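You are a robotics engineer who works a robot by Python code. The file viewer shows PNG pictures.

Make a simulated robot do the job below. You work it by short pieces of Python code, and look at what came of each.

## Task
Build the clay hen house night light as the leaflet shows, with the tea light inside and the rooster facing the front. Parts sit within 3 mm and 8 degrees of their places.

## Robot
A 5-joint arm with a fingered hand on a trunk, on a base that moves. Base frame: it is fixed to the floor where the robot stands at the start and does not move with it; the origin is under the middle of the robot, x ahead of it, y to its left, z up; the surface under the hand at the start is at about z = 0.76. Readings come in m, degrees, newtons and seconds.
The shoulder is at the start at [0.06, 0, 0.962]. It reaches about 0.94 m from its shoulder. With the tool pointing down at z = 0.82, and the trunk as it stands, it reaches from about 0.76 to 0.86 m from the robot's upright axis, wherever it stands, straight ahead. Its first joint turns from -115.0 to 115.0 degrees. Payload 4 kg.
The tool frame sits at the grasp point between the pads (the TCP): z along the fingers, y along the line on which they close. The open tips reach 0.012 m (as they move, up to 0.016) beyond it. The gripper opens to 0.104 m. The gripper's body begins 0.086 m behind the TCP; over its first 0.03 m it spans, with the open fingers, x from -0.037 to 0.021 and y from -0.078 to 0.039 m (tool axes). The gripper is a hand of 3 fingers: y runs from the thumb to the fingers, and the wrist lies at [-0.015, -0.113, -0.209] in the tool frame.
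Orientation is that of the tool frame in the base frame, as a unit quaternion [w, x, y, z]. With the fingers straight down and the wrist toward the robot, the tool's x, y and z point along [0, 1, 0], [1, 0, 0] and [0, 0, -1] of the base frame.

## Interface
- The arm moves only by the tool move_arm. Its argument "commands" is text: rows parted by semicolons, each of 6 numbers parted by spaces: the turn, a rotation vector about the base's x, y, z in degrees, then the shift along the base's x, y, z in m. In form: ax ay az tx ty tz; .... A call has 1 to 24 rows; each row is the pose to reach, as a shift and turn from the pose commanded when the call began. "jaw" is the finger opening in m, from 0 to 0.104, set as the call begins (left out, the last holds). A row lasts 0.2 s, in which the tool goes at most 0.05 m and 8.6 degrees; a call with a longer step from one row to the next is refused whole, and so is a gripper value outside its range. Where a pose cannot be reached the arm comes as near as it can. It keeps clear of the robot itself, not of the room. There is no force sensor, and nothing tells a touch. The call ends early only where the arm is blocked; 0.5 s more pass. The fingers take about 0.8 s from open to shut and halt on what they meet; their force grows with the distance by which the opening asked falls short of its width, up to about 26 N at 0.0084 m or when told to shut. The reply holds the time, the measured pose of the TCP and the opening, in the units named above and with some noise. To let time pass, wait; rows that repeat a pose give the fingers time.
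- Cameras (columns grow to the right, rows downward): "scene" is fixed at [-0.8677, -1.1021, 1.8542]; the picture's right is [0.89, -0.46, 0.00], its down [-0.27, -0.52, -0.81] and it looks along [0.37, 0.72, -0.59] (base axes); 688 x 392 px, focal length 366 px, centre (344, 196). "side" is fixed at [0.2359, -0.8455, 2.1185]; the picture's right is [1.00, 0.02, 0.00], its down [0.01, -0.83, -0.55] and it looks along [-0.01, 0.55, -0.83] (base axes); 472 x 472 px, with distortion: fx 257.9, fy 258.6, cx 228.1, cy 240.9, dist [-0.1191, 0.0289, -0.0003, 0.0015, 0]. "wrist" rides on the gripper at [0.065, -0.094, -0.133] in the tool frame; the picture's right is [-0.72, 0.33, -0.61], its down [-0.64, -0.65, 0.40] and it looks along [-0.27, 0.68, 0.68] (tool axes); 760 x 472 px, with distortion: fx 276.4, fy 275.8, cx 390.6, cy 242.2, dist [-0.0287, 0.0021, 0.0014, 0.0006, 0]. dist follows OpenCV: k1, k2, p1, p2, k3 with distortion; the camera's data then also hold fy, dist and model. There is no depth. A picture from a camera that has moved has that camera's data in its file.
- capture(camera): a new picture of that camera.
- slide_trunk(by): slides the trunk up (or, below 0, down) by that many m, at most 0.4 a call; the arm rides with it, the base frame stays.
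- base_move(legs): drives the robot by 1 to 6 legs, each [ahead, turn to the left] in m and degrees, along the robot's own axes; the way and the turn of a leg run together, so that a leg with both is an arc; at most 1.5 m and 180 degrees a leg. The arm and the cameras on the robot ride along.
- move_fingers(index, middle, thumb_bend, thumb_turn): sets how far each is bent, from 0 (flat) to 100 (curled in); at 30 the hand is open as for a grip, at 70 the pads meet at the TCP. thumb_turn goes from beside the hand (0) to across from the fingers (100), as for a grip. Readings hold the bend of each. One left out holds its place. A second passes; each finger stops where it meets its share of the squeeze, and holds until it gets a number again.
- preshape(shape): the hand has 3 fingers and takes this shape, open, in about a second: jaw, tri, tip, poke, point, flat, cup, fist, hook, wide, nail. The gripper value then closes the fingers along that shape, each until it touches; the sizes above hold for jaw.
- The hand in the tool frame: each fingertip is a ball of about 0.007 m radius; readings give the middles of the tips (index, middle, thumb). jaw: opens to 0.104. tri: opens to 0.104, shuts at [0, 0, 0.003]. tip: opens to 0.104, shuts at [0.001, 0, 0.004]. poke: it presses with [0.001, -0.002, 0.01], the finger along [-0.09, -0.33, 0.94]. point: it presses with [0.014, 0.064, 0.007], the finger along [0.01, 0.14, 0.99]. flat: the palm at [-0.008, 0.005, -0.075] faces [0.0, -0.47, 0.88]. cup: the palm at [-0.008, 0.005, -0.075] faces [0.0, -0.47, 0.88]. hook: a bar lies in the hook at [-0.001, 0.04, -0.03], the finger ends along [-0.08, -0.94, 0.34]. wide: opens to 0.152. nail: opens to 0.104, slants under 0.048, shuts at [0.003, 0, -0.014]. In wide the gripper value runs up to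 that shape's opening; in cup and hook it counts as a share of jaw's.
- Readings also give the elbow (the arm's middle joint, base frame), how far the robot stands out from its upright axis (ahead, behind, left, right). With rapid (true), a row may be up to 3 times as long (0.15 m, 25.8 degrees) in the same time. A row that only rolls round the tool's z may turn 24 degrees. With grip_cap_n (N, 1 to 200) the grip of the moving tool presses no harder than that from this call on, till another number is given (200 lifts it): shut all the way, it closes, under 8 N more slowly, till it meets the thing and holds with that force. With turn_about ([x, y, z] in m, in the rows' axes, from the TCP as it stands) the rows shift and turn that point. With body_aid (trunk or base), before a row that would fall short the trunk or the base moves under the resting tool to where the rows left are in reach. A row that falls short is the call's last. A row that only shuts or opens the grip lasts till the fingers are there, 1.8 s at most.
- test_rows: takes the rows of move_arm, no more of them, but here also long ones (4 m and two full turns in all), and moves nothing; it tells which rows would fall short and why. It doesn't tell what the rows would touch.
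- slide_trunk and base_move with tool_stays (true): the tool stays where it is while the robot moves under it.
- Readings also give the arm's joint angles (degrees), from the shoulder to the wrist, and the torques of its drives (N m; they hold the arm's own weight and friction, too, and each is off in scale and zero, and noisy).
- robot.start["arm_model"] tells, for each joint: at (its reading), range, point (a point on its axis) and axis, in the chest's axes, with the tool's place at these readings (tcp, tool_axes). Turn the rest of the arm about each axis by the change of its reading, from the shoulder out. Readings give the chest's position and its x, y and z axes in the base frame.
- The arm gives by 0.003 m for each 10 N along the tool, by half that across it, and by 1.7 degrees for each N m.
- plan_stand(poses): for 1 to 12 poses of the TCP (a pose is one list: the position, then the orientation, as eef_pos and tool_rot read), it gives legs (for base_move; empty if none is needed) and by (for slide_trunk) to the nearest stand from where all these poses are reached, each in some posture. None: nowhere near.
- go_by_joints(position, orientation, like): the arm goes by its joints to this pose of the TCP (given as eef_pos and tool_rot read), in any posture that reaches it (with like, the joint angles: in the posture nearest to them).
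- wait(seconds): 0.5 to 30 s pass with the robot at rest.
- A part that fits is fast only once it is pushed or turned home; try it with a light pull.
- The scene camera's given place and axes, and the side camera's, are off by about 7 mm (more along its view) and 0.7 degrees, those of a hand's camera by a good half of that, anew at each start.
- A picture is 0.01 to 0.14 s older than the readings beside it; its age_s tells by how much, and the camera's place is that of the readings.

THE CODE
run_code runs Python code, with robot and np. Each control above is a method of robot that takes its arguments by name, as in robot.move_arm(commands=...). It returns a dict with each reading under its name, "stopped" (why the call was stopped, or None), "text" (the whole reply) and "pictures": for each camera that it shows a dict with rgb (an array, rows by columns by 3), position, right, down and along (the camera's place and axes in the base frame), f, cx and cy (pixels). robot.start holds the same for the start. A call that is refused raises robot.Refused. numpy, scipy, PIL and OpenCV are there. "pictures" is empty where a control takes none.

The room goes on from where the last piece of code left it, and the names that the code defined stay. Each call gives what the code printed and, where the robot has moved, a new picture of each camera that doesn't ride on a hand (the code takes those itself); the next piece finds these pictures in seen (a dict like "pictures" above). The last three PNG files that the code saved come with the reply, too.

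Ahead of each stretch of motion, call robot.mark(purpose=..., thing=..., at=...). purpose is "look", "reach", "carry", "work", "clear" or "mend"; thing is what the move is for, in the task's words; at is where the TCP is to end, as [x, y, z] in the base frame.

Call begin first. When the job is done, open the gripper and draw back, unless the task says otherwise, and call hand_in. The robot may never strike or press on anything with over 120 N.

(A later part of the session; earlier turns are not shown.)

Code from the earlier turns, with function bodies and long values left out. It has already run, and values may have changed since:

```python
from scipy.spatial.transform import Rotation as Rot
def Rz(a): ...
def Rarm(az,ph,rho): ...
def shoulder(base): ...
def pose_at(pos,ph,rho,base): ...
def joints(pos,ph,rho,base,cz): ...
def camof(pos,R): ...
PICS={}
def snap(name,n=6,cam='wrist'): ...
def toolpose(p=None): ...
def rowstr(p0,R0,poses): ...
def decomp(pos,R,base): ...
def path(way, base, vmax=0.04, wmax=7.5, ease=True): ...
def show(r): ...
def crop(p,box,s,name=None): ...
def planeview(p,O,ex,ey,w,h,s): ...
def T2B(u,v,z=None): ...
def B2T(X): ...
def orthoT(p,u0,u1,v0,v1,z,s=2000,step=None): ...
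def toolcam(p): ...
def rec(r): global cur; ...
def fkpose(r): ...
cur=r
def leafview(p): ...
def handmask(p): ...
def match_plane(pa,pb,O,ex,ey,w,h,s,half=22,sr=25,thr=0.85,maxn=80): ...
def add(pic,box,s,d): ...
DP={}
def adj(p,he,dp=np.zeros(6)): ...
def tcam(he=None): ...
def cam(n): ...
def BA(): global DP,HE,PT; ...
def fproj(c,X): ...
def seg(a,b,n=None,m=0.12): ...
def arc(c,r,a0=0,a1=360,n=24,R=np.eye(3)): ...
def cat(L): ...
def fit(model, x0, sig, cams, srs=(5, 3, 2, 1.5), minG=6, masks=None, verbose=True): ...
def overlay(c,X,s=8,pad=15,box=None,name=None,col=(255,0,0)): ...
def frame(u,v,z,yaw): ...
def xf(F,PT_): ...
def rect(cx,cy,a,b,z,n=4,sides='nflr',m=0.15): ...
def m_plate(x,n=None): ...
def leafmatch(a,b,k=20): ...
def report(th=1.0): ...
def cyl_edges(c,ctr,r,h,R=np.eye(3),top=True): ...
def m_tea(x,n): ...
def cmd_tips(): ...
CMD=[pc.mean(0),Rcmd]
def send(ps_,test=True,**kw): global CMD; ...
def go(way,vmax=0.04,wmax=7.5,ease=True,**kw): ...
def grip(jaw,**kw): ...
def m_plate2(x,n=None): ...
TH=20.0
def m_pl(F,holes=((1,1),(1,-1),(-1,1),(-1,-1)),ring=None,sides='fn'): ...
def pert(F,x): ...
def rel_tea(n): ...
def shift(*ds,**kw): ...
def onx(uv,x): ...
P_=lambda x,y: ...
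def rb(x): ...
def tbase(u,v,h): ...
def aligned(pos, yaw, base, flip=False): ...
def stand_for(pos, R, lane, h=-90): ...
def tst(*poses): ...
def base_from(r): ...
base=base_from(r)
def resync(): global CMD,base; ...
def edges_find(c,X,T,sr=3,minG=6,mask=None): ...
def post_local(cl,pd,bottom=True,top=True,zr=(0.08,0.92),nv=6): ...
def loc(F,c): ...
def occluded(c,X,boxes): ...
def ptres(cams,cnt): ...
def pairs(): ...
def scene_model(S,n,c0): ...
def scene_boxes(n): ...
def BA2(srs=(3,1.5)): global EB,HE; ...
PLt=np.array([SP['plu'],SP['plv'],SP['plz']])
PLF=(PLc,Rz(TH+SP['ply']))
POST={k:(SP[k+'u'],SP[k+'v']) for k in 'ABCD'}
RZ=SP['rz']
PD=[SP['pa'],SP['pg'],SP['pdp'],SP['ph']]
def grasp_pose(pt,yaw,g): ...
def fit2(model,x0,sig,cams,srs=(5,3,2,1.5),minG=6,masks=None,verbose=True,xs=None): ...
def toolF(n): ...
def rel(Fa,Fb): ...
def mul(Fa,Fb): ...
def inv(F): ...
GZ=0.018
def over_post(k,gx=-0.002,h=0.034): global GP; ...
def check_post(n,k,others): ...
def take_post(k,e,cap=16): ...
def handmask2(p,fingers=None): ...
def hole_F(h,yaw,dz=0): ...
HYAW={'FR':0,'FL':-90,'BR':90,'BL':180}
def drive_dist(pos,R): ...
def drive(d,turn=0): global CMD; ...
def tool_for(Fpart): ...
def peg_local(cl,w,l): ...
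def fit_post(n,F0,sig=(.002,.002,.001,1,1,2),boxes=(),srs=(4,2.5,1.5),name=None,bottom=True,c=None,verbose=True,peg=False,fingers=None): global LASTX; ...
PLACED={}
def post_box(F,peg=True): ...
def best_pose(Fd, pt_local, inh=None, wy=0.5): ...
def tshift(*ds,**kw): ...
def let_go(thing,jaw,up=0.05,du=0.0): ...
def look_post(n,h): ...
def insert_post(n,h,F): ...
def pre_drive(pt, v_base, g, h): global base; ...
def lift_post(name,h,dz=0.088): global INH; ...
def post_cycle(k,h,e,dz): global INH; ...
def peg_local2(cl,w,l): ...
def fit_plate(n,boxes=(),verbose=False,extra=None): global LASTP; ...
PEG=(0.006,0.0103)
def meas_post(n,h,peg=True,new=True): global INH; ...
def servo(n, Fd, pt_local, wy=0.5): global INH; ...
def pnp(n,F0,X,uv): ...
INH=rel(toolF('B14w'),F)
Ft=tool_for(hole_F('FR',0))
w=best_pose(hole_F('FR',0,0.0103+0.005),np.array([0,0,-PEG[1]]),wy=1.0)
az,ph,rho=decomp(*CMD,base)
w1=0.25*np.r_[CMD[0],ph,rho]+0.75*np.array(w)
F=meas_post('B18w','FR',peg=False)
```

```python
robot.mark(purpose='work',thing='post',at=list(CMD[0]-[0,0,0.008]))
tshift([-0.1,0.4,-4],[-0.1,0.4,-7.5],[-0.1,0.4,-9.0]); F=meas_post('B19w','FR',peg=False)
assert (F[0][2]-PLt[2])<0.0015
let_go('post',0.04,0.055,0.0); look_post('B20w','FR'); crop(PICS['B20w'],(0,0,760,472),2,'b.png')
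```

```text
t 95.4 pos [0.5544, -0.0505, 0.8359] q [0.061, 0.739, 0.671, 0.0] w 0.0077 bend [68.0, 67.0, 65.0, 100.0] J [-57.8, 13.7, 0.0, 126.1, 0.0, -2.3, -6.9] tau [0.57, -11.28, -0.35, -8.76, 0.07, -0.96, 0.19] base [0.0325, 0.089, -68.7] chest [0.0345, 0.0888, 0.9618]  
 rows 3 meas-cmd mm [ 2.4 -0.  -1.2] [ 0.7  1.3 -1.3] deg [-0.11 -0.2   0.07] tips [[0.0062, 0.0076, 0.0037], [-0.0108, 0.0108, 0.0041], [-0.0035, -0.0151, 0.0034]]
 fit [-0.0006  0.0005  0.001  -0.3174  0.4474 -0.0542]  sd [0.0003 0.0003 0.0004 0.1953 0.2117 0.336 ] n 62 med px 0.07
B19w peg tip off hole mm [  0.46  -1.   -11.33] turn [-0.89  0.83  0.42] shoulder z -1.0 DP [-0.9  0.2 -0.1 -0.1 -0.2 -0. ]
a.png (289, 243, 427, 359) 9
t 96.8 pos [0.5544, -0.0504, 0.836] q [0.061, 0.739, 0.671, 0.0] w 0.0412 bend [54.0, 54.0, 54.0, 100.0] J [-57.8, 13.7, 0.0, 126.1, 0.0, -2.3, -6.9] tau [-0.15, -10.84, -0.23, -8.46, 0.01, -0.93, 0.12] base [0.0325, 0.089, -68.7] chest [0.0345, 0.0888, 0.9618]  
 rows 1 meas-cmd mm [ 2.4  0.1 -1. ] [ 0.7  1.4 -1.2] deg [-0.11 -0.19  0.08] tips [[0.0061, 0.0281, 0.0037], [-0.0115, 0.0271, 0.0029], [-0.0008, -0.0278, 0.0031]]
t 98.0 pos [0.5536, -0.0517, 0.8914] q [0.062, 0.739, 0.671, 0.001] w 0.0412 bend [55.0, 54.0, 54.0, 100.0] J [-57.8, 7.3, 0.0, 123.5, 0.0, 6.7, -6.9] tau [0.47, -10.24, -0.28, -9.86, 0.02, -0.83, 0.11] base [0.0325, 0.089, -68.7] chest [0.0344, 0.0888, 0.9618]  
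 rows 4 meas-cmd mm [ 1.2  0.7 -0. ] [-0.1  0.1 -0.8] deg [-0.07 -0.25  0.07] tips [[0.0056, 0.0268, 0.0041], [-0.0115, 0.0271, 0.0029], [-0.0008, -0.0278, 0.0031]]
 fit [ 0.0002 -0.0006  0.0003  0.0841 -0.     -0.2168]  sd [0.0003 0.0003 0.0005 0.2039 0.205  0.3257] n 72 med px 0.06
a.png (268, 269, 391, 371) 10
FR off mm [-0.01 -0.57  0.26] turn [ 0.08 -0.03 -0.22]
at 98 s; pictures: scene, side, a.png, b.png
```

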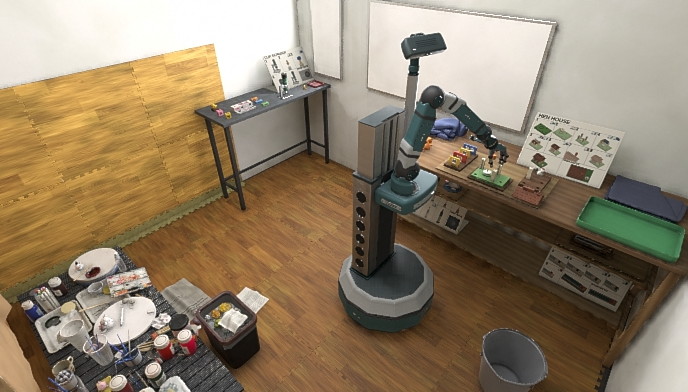

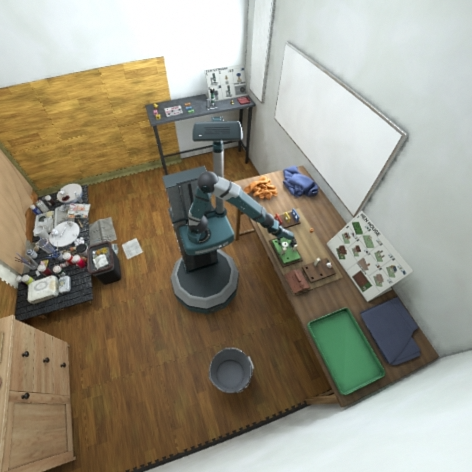

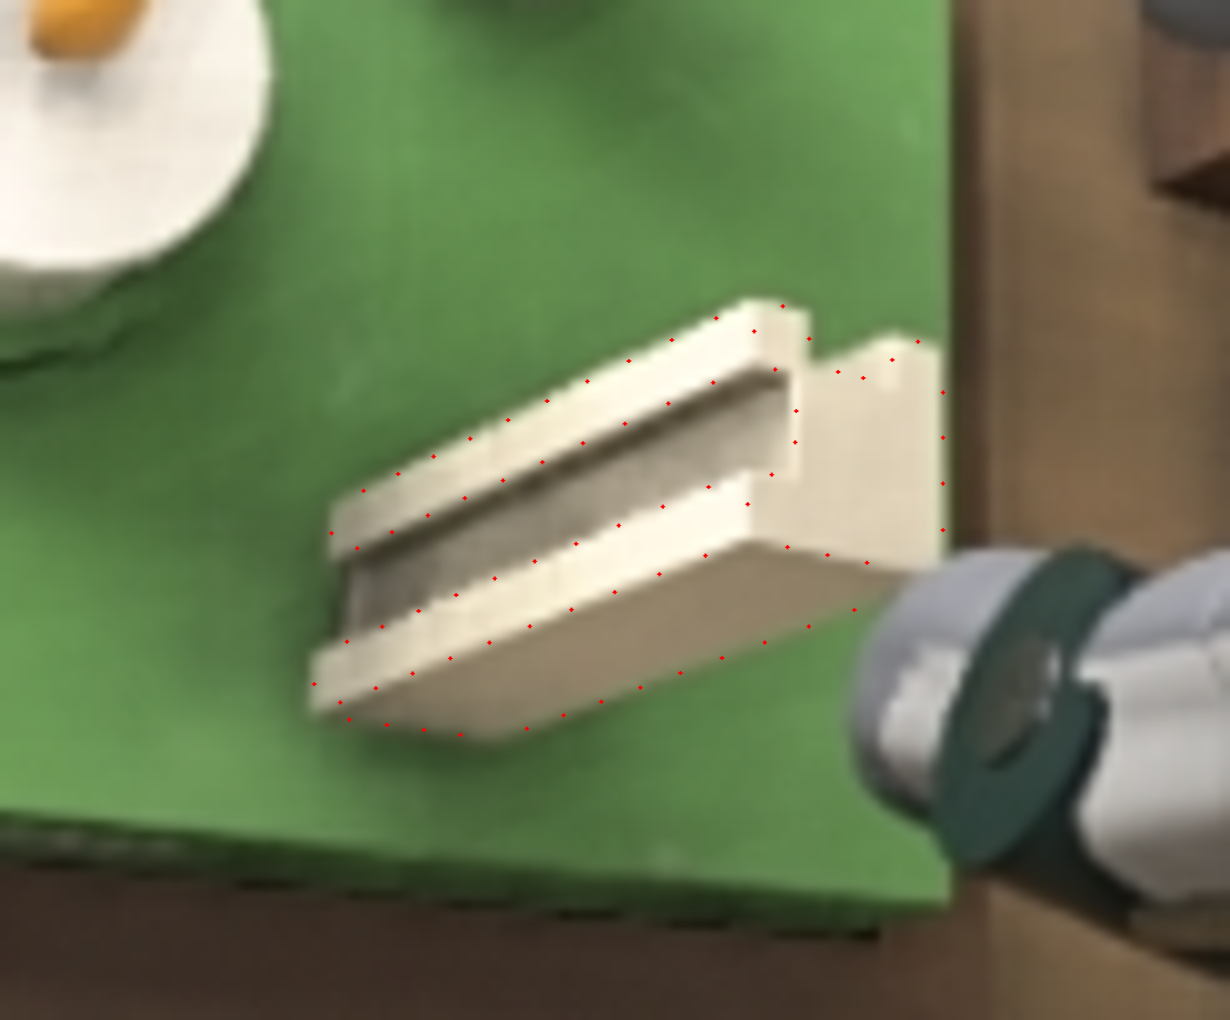

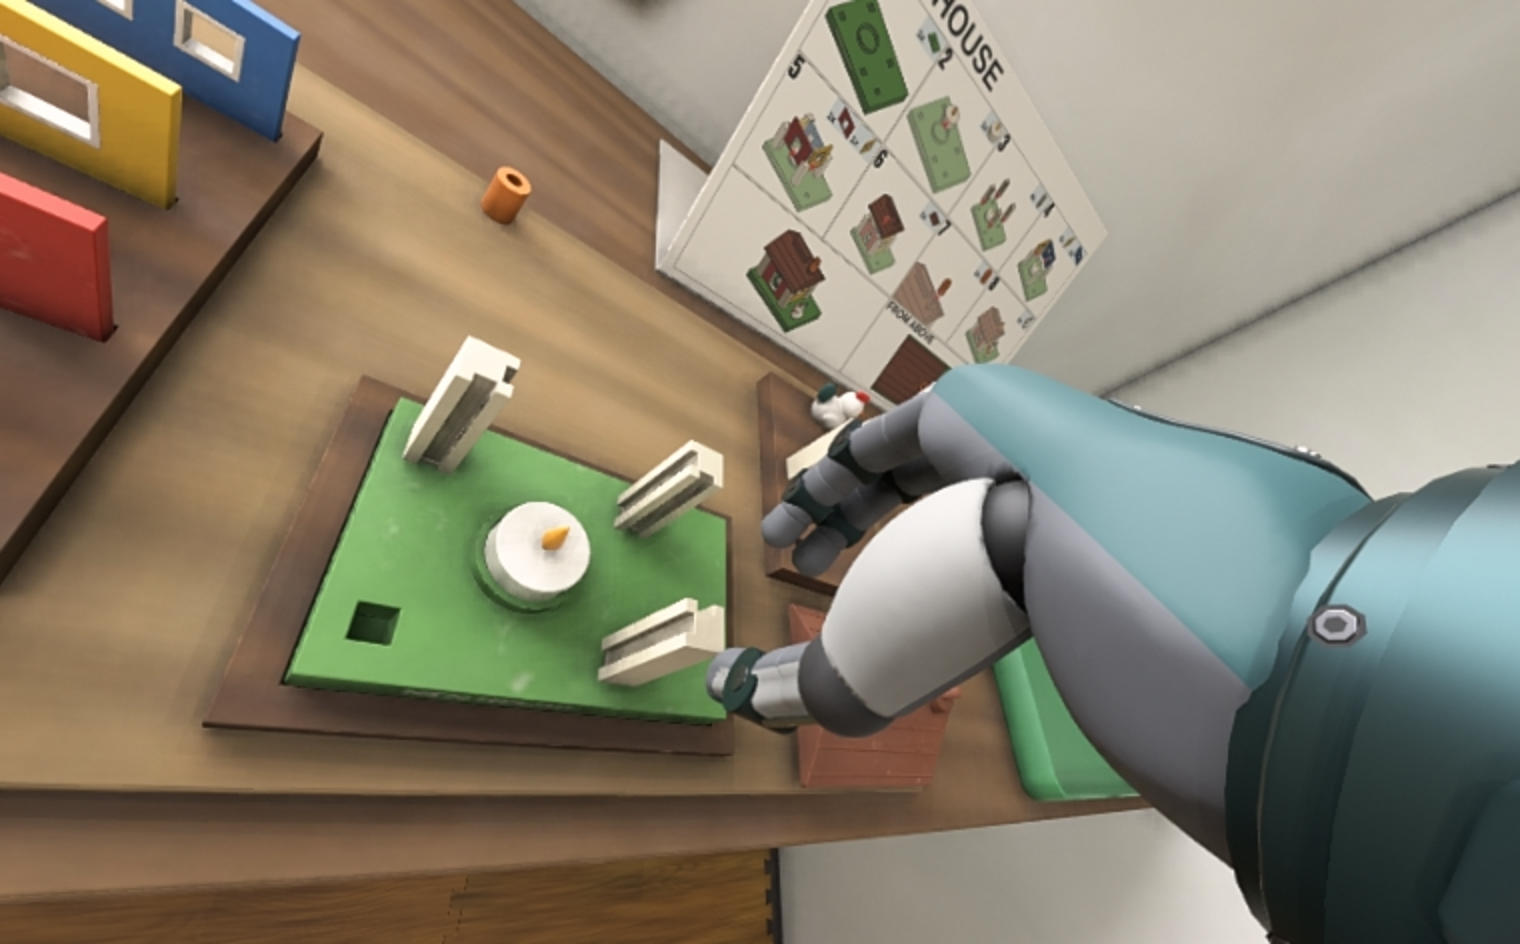

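```python
PLACED['FR']=(np.r_[PLACED['FR'][0][:2],PLt[2]],PLACED['FR'][1])
DB=0.0005
def meas_post(n,h,peg=True,new=True):
    global INH
    if new: snap(n,3)
    Fg=mul(toolF(n),INH); fit_plate(n,[post_box(Fg)]); Fg=mul(toolF(n),INH); r_=Fg[0]-cam(n)['position']; r_/=np.linalg.norm(r_)
    F=fit_post(n,(Fg[0]-r_*DB,Fg[1]),sig=(.0012,.0012,.0012,1.5,1.5,2),peg=peg,srs=(4,2.5,1.5),bottom=True)
    F=(F[0]+r_*DB,F[1]); INH=rel(toolF(n),F)
    G=rel((hole_F(h,0)[0],PLF[1]),F); tip=G[0]-G[1][:,2]*PEG[1]; rv=Rot.from_matrix(G[1]@Rz(-HYAW[h])).as_rotvec(degrees=True)
    print(n,'peg tip off hole mm',(tip*1000).round(2),'turn',rv.round(2),'shoulder z',round(G[0][2]*1000,1),'DP',DP[n].round(1))
    uv=fproj(cam(n),LASTX); overlay(cam(n),np.vstack([LASTX,LASTP]),box=(int(uv[:,0].min()-45),int(uv[:,1].min()-30),int(uv[:,0].max()+15),int(uv[:,1].max()+30)),s=9,name='a.png')
    return F
def over_post(k,gx=-0.002,h=0.034):
    global GP
    pt=T2B(*POST[k],RZ+PD[3]-GZ); GP=grasp_pose(pt,TH,np.array([gx,-0.001,0.0033])); pos,ph,rho,R=GP
    print(k,'grasp',pos,ph,rho,joints(pos,ph,rho,base,.962))
    return list(pos+[0,0,h])+[ph,rho]
robot.mark(purpose='reach',thing='post',at=list(T2B(*POST['C'],0.831)))
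drive(0.24)
w=over_post('C',-0.0018); w1=np.array(w)+[0,0,0.02,0,0]; w1[:2]=.8*w1[:2]+.2*CMD[0][:2]
go([w1,w],vmax=0.035)
e=check_post('C1w','C','')
```

```text
t 99.8 pos [0.6418, -0.2751, 0.8904] q [0.061, 0.739, 0.671, 0.0] w 0.0412 bend [55.0, 54.0, 54.0, 100.0] J [-57.8, 7.3, 0.0, 123.5, 0.0, 6.7, -6.9] tau [1.24, -10.59, -0.22, -8.85, 0.06, -1.07, 0.1] base [0.1182, -0.1341, -68.5] chest [0.1208, -0.1355, 0.9616]  
base [ 0.0672 -0.1686] -88.55 cmd [ 0.509  -0.4772  0.8914] off plane [ 0.06 -0.01  0.02]
C grasp [ 0.7467 -0.1202  0.8315] 51.734592917538095 -17.18666729319687 [-74.9016  29.0616 101.1774  11.4956 -17.1867]
t 101.7 pos [0.7475, -0.1198, 0.8648] q [0.076, 0.571, 0.816, -0.052] w 0.0412 bend [55.0, 54.0, 54.0, 100.0] J [-74.8, 26.0, 0.0, 99.8, 0.0, 15.7, -17.4] tau [-0.62, -15.12, -1.07, -9.85, -0.02, -1.03, 0.18] base [0.1181, -0.1339, -68.5] chest [0.1208, -0.1356, 0.9616]  
 rows 7 meas-cmd mm [ 3.  -0.2 -0.4] [ 0.8  0.4 -0.7] deg [-0.12 -0.28  0.14] tips [[0.0056, 0.0268, 0.0041], [-0.0115, 0.0271, 0.0029], [-0.0008, -0.0278, 0.0031]]
 fit [0.0016 0.0003 0.0004 0.2384 0.2588 0.0636]  sd [0.0003 0.0001 0.0004 0.1301 0.1658 0.3075] n 55 med px 0.07
a.png (274, 257, 408, 360) 10
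post seen - expected (u,v,z mm) [-1.2  1.   0.8]
at 102 s; pictures: scene, side, a.png
```

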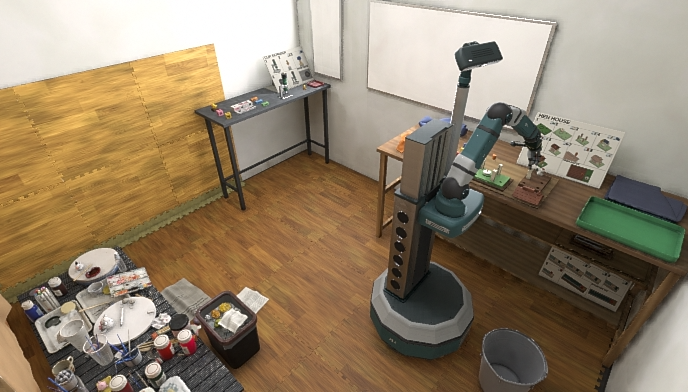

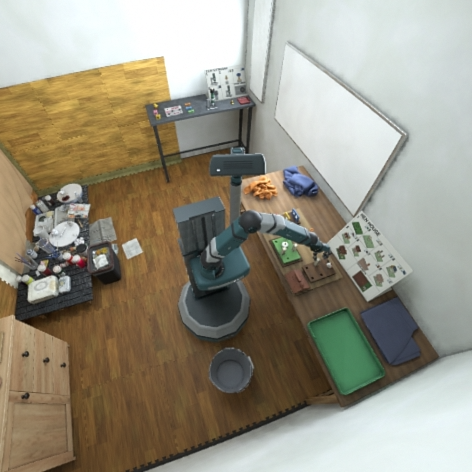

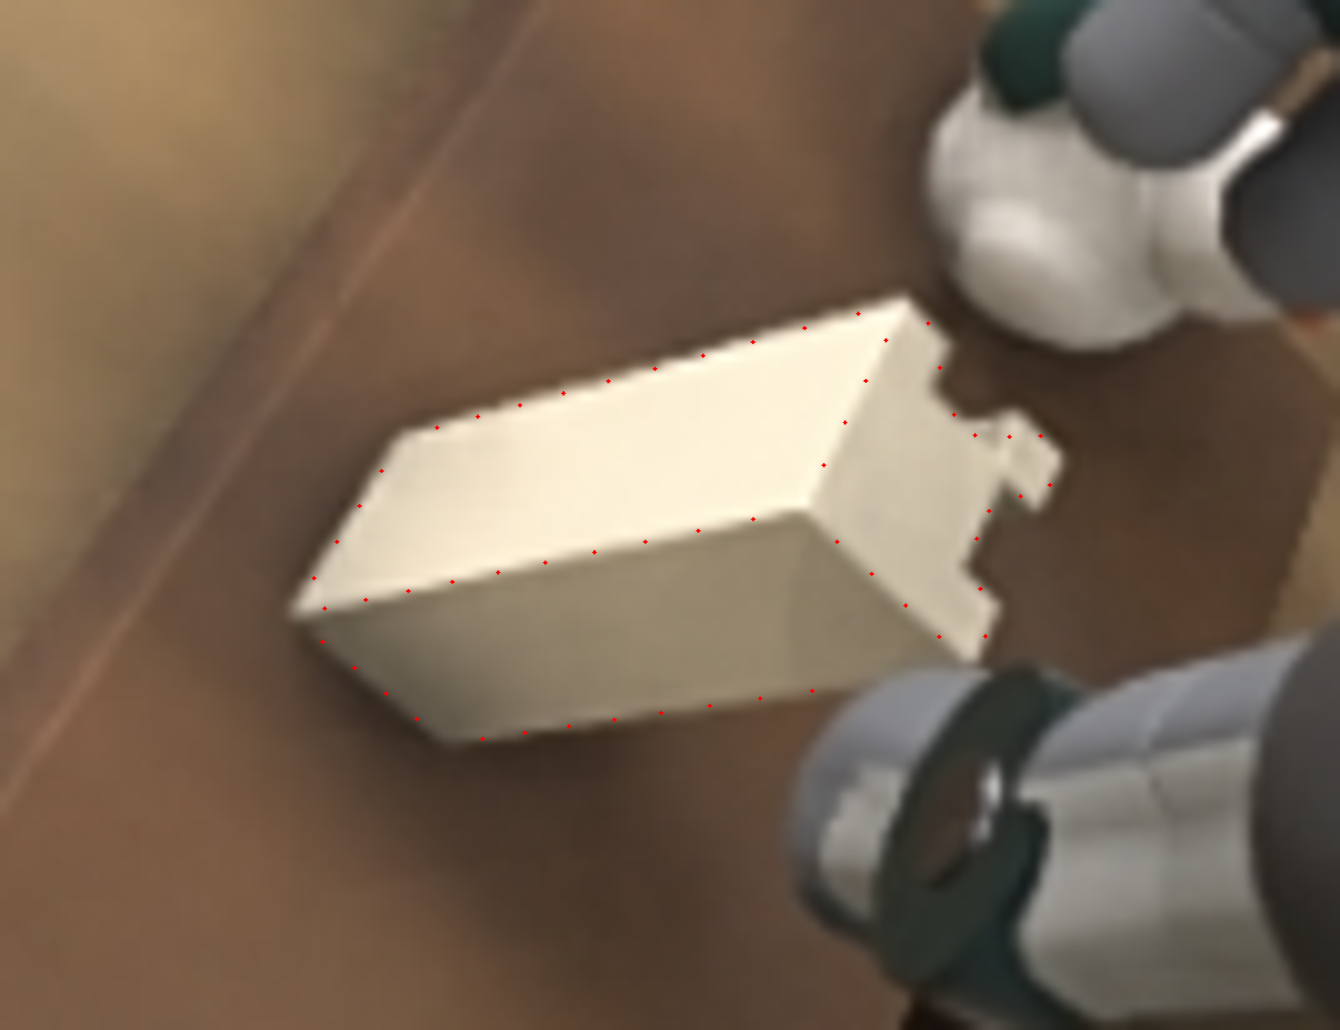

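```python
def take_post(k,e):
    pos,ph,rho,R=GP; pos=pos+e
    ph,rho=aligned(pos,TH,base)
    go([list(pos+[0,0,0.018])+[ph,rho],list(pos)+[ph,rho]],vmax=0.014)
    grip(0.0115,grip_cap_n=200)
F=post_cycle('C','FL',e,0.092)
```

```text
t 102.9 pos [0.7451, -0.1205, 0.8317] q [0.076, 0.571, 0.816, -0.051] w 0.0412 bend [55.0, 54.0, 54.0, 100.0] J [-74.9, 28.7, 0.0, 101.7, 0.0, 11.1, -17.3] tau [0.7, -15.49, -0.55, -9.14, 0.06, -0.96, 0.18] base [0.1181, -0.1339, -68.5] chest [0.1209, -0.1356, 0.9616]  
 rows 4 meas-cmd mm [ 2.1 -0.1 -0.3] [-0.1 -0.8 -0.5] deg [-0.19 -0.3   0.18] tips [[0.0056, 0.0268, 0.0041], [-0.0115, 0.0271, 0.0029], [-0.0008, -0.0278, 0.0031]]
t 104.2 pos [0.745, -0.1205, 0.8316] q [0.076, 0.571, 0.816, -0.051] w 0.0148 bend [66.0, 66.0, 64.0, 100.0] J [-74.9, 28.7, 0.0, 101.7, 0.0, 11.0, -17.3] tau [-0.05, -15.34, -0.75, -9.47, -0.07, -0.81, 0.15] base [0.1181, -0.1339, -68.5] chest [0.1209, -0.1356, 0.9616]  
 rows 1 meas-cmd mm [ 2.1  0.  -0.4] [-0.2 -0.8 -0.6] deg [-0.19 -0.33  0.18] tips [[0.0046, 0.013, 0.0031], [-0.0114, 0.0128, 0.0029], [0.0006, -0.0138, 0.0024]]
 fit [ 0.0013 -0.0001  0.0007  0.0171  0.7658 -3.9929]  sd [0.0005 0.0002 0.0005 0.1388 0.2854 0.368 ] n 39 med px 0.08
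b.png (302, 247, 440, 356) 10
axis point in tool [-0.0027 -0.0006  0.0031] tilt [ 0.0123 -0.0053  0.9999]
t 106.5 pos [0.5858, -0.1376, 0.9251] q [0.076, 0.571, 0.816, -0.051] w 0.0153 bend [66.0, 66.0, 63.0, 100.0] J [-75.0, -3.6, 0.0, 128.2, 0.0, 17.0, -17.1] tau [-0.12, -7.75, -0.21, -10.51, -0.04, -0.92, 0.21] base [0.1181, -0.1339, -68.5] chest [0.1209, -0.1356, 0.9616]  
 rows 9 meas-cmd mm [ 1.9  0.3 -0.3] [0.4 0.1 0.9] deg [-0.11 -0.15 -0.03] tips [[0.007, 0.0127, 0.0029], [-0.0108, 0.0128, 0.004], [-0.0003, -0.0154, 0.0018]]
 fit [-0.0008  0.0002  0.0002  1.2025  1.5399  1.8726]  sd [0.0005 0.0002 0.0005 0.1235 0.2553 0.3475] n 55 med px 0.07
a.png (295, 248, 443, 356) 10
axis point in tool [-0.0024 -0.0012  0.0029] tilt [ 0.0334 -0.0358  0.9988] yaw -92.36071244993146
t 108.6 pos [0.5173, 0.0351, 0.9238] q [0.075, 0.572, 0.815, -0.053] w 0.0141 bend [66.0, 66.0, 64.0, 100.0] J [-74.9, -3.5, 0.0, 128.0, 0.0, 17.3, -17.1] tau [0.14, -7.04, -0.14, -9.88, -0.03, -0.93, 0.26] base [0.0528, 0.0377, -68.5] chest [0.0545, 0.0372, 0.9632]  
base [0.0639 0.0163] -88.64 cmd [ 0.4982 -0.1451  0.9248] off plane [0.09 0.01 0.01]
left -0.00020415392665350149
 rest of turn [ 0.01 -0.    0.02] joints [-75.   5. 134.   0. -20.]
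t 109.8 pos [0.5241, 0.0373, 0.8508] q [0.1, 0.555, 0.824, -0.048] w 0.0147 bend [66.0, 66.0, 64.0, 100.0] J [-75.4, 4.9, 0.0, 133.9, 0.0, 0.6, -19.6] tau [0.56, -8.45, -0.37, -9.38, -0.04, -1.08, 0.16] base [0.0528, 0.0376, -68.5] chest [0.0545, 0.0372, 0.9632]  
 rows 4 meas-cmd mm [ 2.7  0.8 -1.6] [ 1.   0.7 -0.6] deg [-0.02  0.28  0.07] tips [[0.0063, 0.0136, 0.0034], [-0.0115, 0.012, 0.0038], [0.0004, -0.0158, 0.0039]]
 fit [ 0.0003 -0.0005 -0.0009 -0.0434 -1.3062 -0.6685]  sd [0.0006 0.0002 0.0005 0.1208 0.2908 0.3593] n 57 med px 0.08
C4w peg tip off hole mm [ 2.51 -1.    2.39] turn [-0.39 -1.1  -0.59] shoulder z 12.7 DP [-1.4 -0.4 -0.9  0.1 -0.1 -0. ]
a.png (280, 249, 428, 356) 9
at 110 s; pictures: scene, side, b.png, a.png
```

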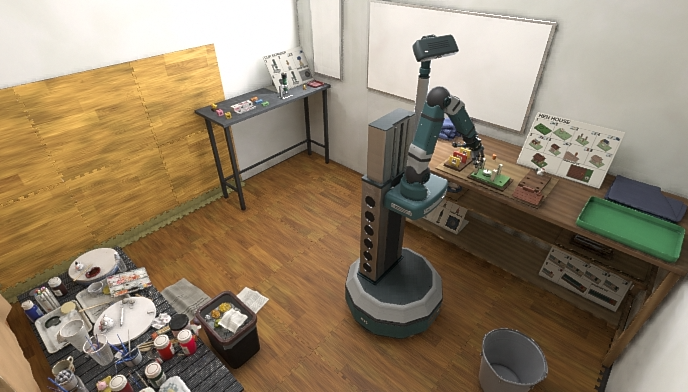

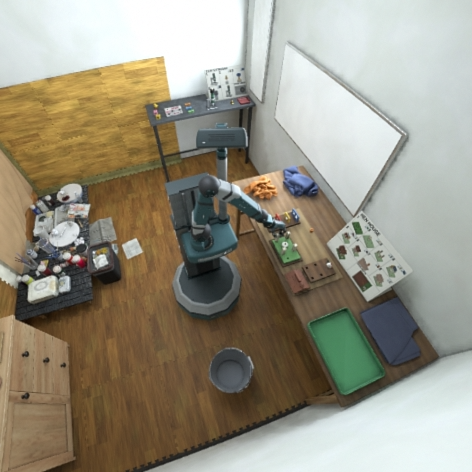

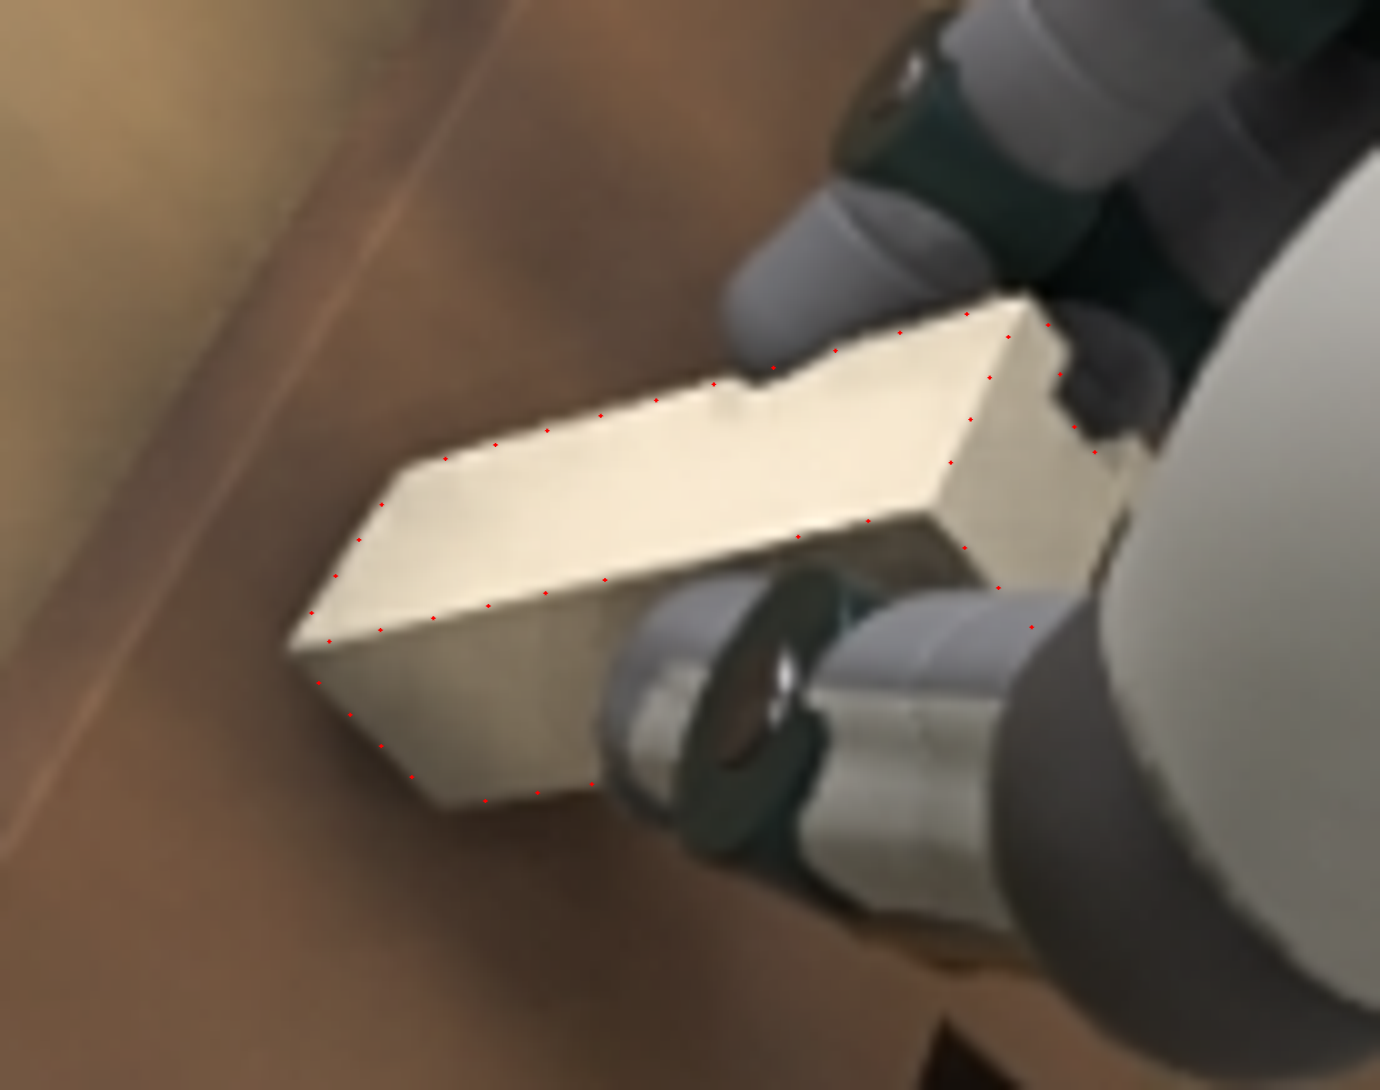

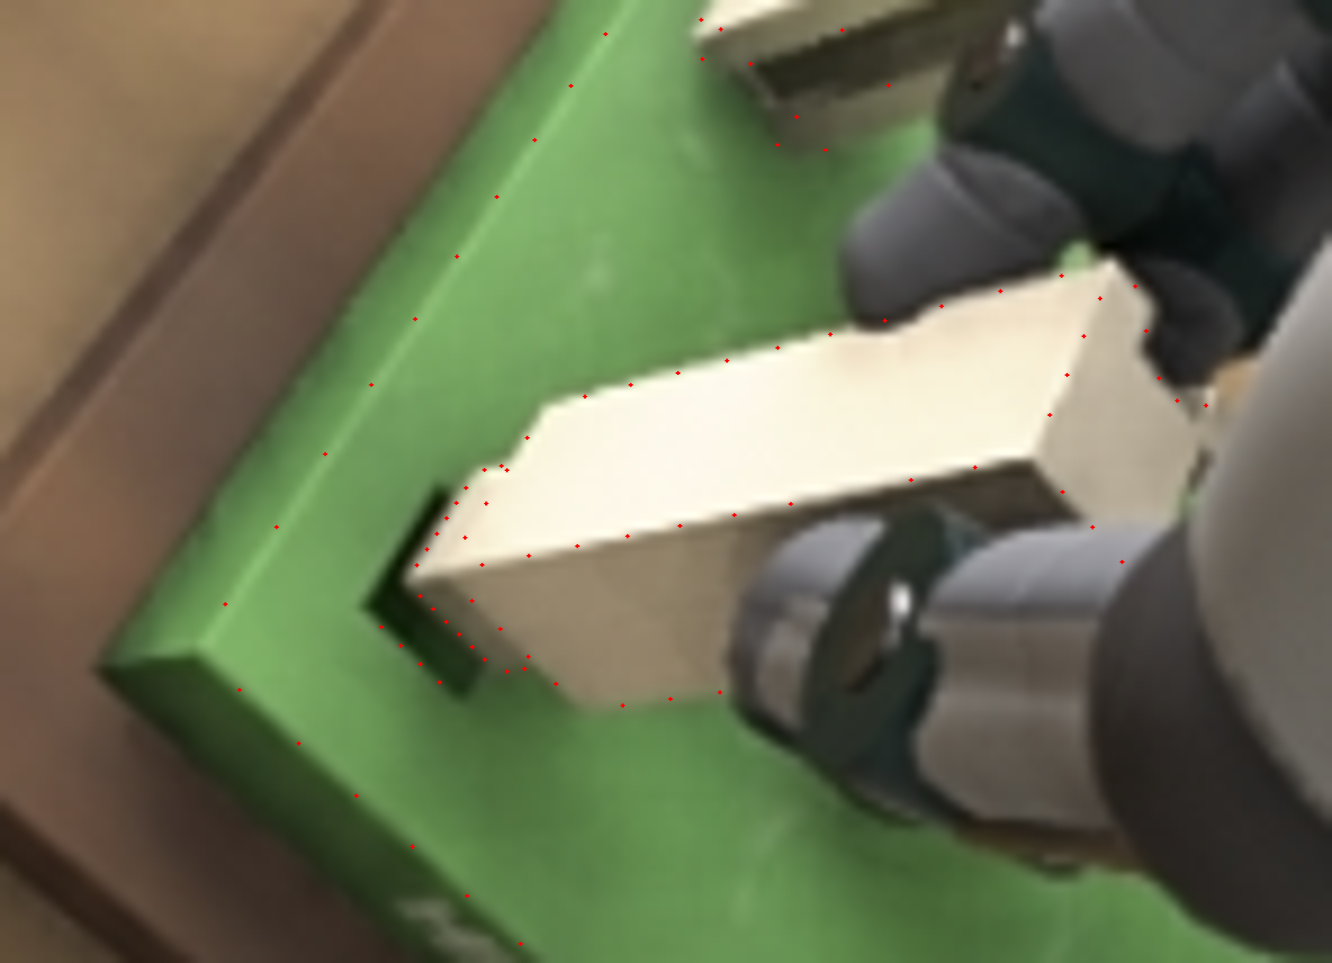

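```python
tshift([-2.4,1.0,-0.5]); F=meas_post('C5w','FL')
```

```text
t 110.4 pos [0.5214, 0.0375, 0.8513] q [0.101, 0.554, 0.825, -0.047] w 0.0147 bend [66.0, 66.0, 64.0, 100.0] J [-75.5, 4.6, 0.0, 134.5, 0.0, 0.4, -19.6] tau [0.21, -8.86, -0.29, -9.05, -0.04, -0.99, 0.15] base [0.0528, 0.0376, -68.5] chest [0.0545, 0.0372, 0.9632]  
 rows 1 meas-cmd mm [ 1.9  0.2 -1.5] [0.9 0.8 0.4] deg [-0.07  0.15  0.05] tips [[0.0063, 0.0136, 0.0034], [-0.0115, 0.012, 0.0038], [0.0004, -0.0158, 0.0039]]
 fit [ 0.0003 -0.0001 -0.0002 -0.0149  0.0553 -0.1239]  sd [0.0006 0.0002 0.0005 0.1229 0.2981 0.3546] n 57 med px 0.06
C5w peg tip off hole mm [ 0.48 -0.31  1.72] turn [-0.43 -1.11 -0.7 ] shoulder z 12.0 DP [-0.4  0.1 -0.8  0.1 -0.1 -0. ]
a.png (280, 249, 428, 356) 9
at 110 s; pictures: scene, side, a.png
```

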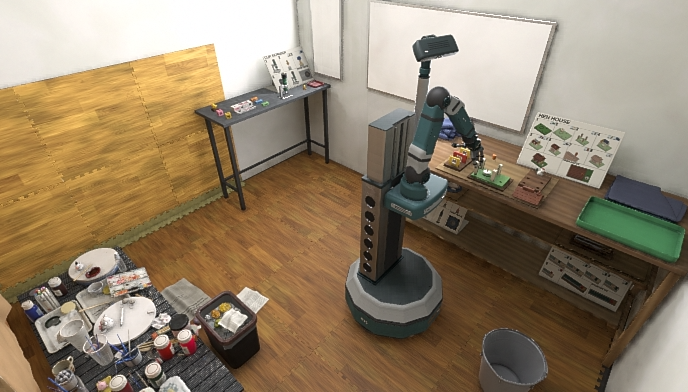

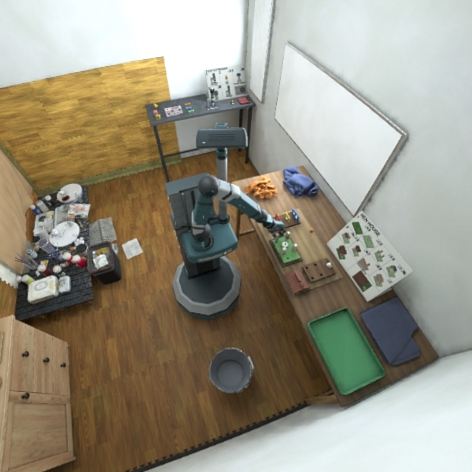

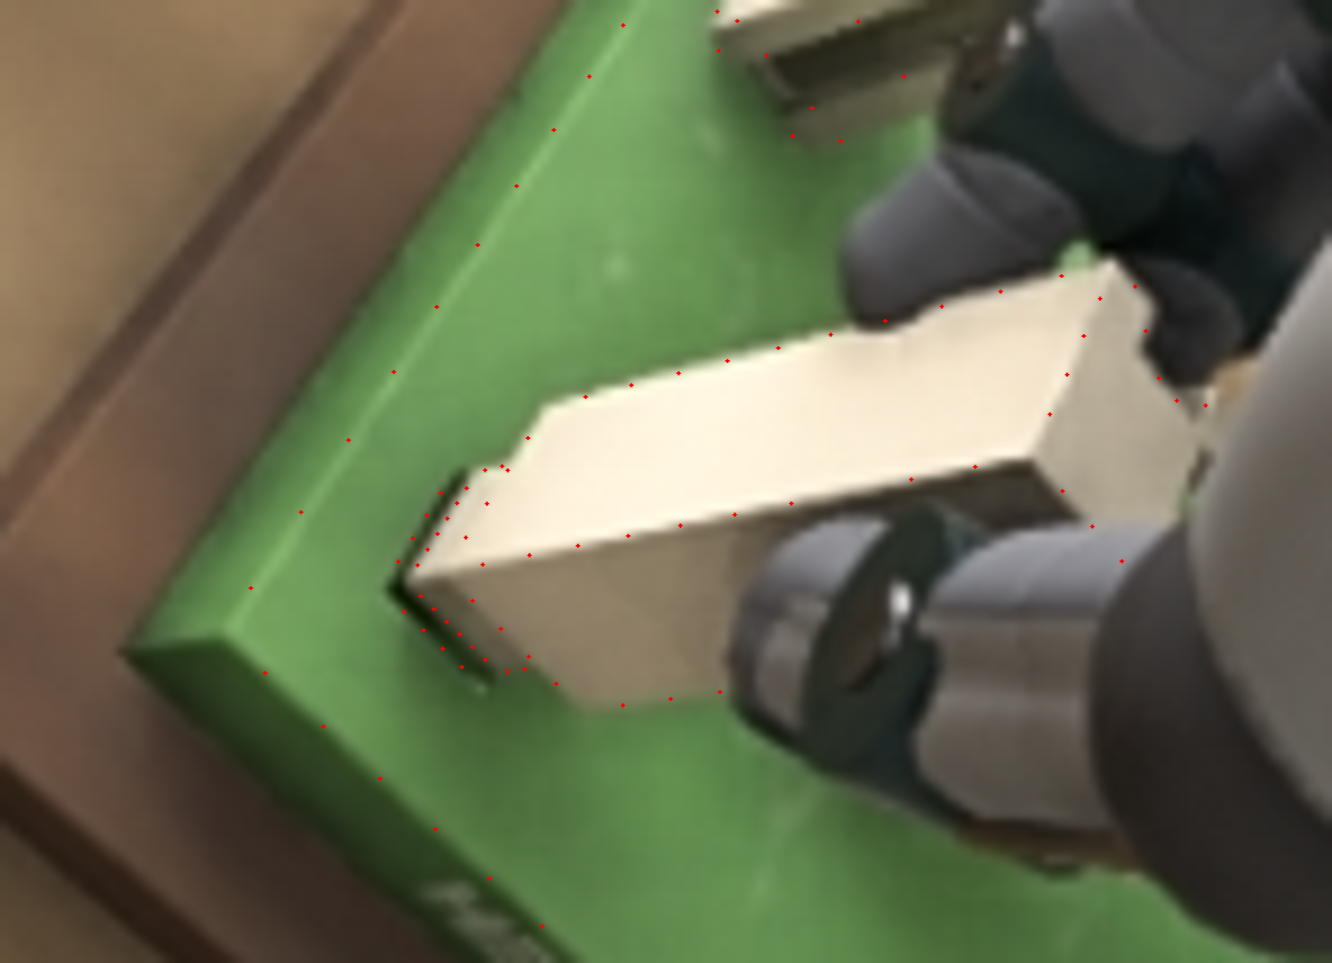

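```python
F=insert_post('C6w','FL',F)
```

```text
t 111.5 pos [0.52, 0.0371, 0.8458] q [0.1, 0.554, 0.825, -0.048] w 0.0147 bend [66.0, 66.0, 64.0, 100.0] J [-75.5, 5.2, 0.0, 134.8, 0.0, -0.6, -19.6] tau [0.24, -8.66, -0.68, -8.4, 0.05, -0.9, 0.19] base [0.0528, 0.0376, -68.5] chest [0.0544, 0.0372, 0.9632]  
 rows 3 meas-cmd mm [ 3.1  0.5 -2.5] [0.1 0.2 0.1] deg [-0.08  0.05 -0.03] tips [[0.0063, 0.0136, 0.0034], [-0.0115, 0.012, 0.0038], [0.0004, -0.0158, 0.0039]]
 fit [ 0.0002 -0.0001 -0.0001 -0.3607 -0.8997  0.1773]  sd [0.0007 0.0002 0.0006 0.1749 0.3984 0.3992] n 38 med px 0.1
C6wa peg tip off hole mm [ 0.53 -0.76 -3.53] turn [-1.19 -1.94 -0.61] shoulder z 6.8 DP [-2.  -0.2  0.1  0.  -0.1 -0.1]
a.png (286, 249, 428, 356) 9
t 112.3 pos [0.5202, 0.0374, 0.8365] q [0.1, 0.554, 0.825, -0.046] w 0.0147 bend [66.0, 66.0, 64.0, 100.0] J [-75.5, 6.3, 0.0, 135.4, 0.0, -2.3, -19.6] tau [0.09, -7.57, -0.56, -6.21, 0.01, -0.15, 0.25] base [0.0528, 0.0376, -68.5] chest [0.0545, 0.0372, 0.9633]  
 rows 3 meas-cmd mm [ 2.4 -0.6 -0.8] [ 0.6  0.3 -0.7] deg [-0.07 -0.05  0.01] tips [[0.0063, 0.0136, 0.0034], [-0.0115, 0.012, 0.0038], [0.0004, -0.0158, 0.0039]]
 fit [ 0.0004 -0.0002  0.0002  0.065  -0.6203  0.2739]  sd [0.0007 0.0002 0.0006 0.1561 0.3793 0.3812] n 41 med px 0.07
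C6wb peg tip off hole mm [  1.39  -1.73 -11.54] turn [-1.27 -2.6  -0.23] shoulder z -1.3 DP [-0.7  0.1 -1.3  0.1 -0.1 -0. ]
a.png (287, 249, 428, 356) 9
at 112 s; pictures: scene, side, a.png
```

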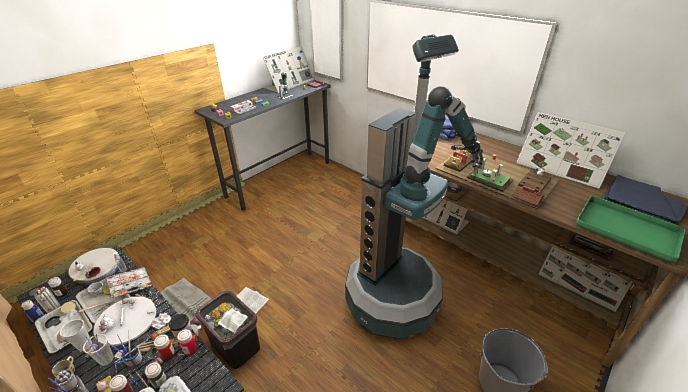

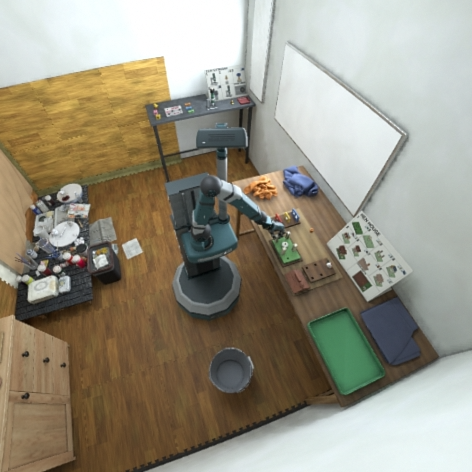

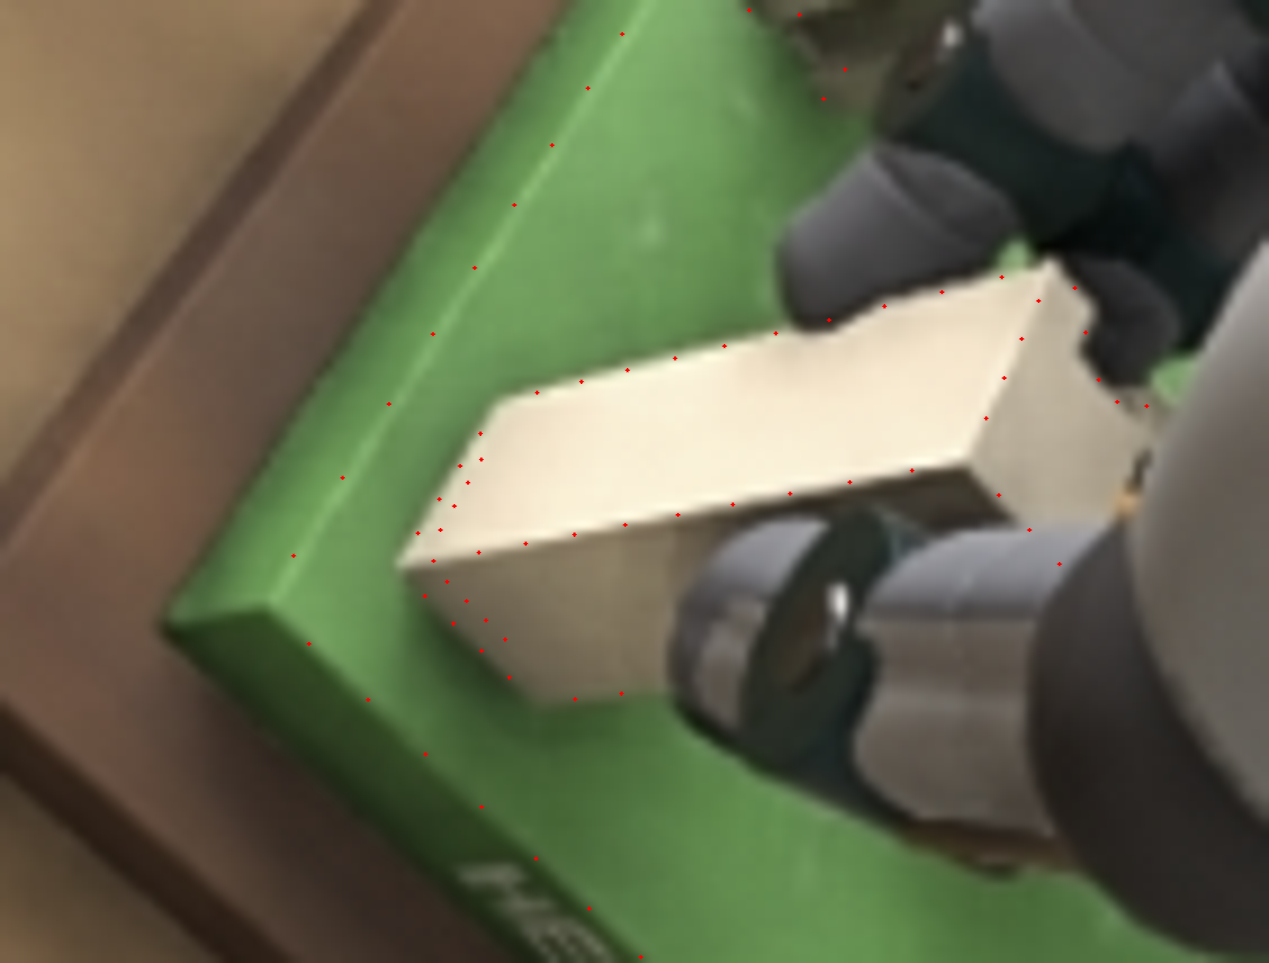

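```python
let_go('post',0.04,0.06,0.0); look_post('C7w','FL'); crop(PICS['C7w'],(0,0,760,472),2,'b.png')
PLACED['FL']=(np.r_[PLACED['FL'][0][:2],PLt[2]],PLACED['FL'][1])
```

```text
t 113.4 pos [0.5199, 0.0365, 0.8353] q [0.099, 0.554, 0.825, -0.049] w 0.04 bend [55.0, 55.0, 56.0, 100.0] J [-75.5, 6.3, 0.0, 135.4, 0.0, -2.3, -19.6] tau [0.51, -8.85, -0.44, -8.86, 0.05, -0.9, 0.21] base [0.0528, 0.0376, -68.5] chest [0.0545, 0.0372, 0.9632]  
 rows 1 meas-cmd mm [ 0.6  0.7 -2.4] [ 0.3 -0.6 -1.9] deg [-0.04  0.21 -0.16] tips [[0.006, 0.0267, 0.0038], [-0.0101, 0.027, 0.0031], [-0.0003, -0.0269, 0.0021]]
t 114.7 pos [0.5199, 0.0377, 0.8966] q [0.1, 0.554, 0.825, -0.048] w 0.0406 bend [55.0, 54.0, 55.0, 100.0] J [-75.6, -1.4, 0.0, 131.7, 0.0, 9.1, -19.5] tau [0.23, -8.11, -0.48, -9.39, -0.01, -0.83, 0.21] base [0.0528, 0.0376, -68.5] chest [0.0545, 0.0372, 0.9632]  
 rows 4 meas-cmd mm [ 0.6  0.7 -0.2] [ 0.3  0.6 -0.6] deg [ 0.05  0.13 -0.03] tips [[0.006, 0.0267, 0.0038], [-0.0101, 0.027, 0.0031], [-0.0003, -0.0269, 0.0021]]
 fit [ 0.0001 -0.0004 -0.0003  0.023  -0.0691 -0.3395]  sd [0.0004 0.0002 0.0006 0.1738 0.2162 0.3612] n 58 med px 0.08
a.png (258, 264, 386, 363) 10
FL off mm [-0.02 -0.41 -0.33] turn [-0.   -0.07 -0.34]
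at 115 s; pictures: scene, side, a.png, b.png
```

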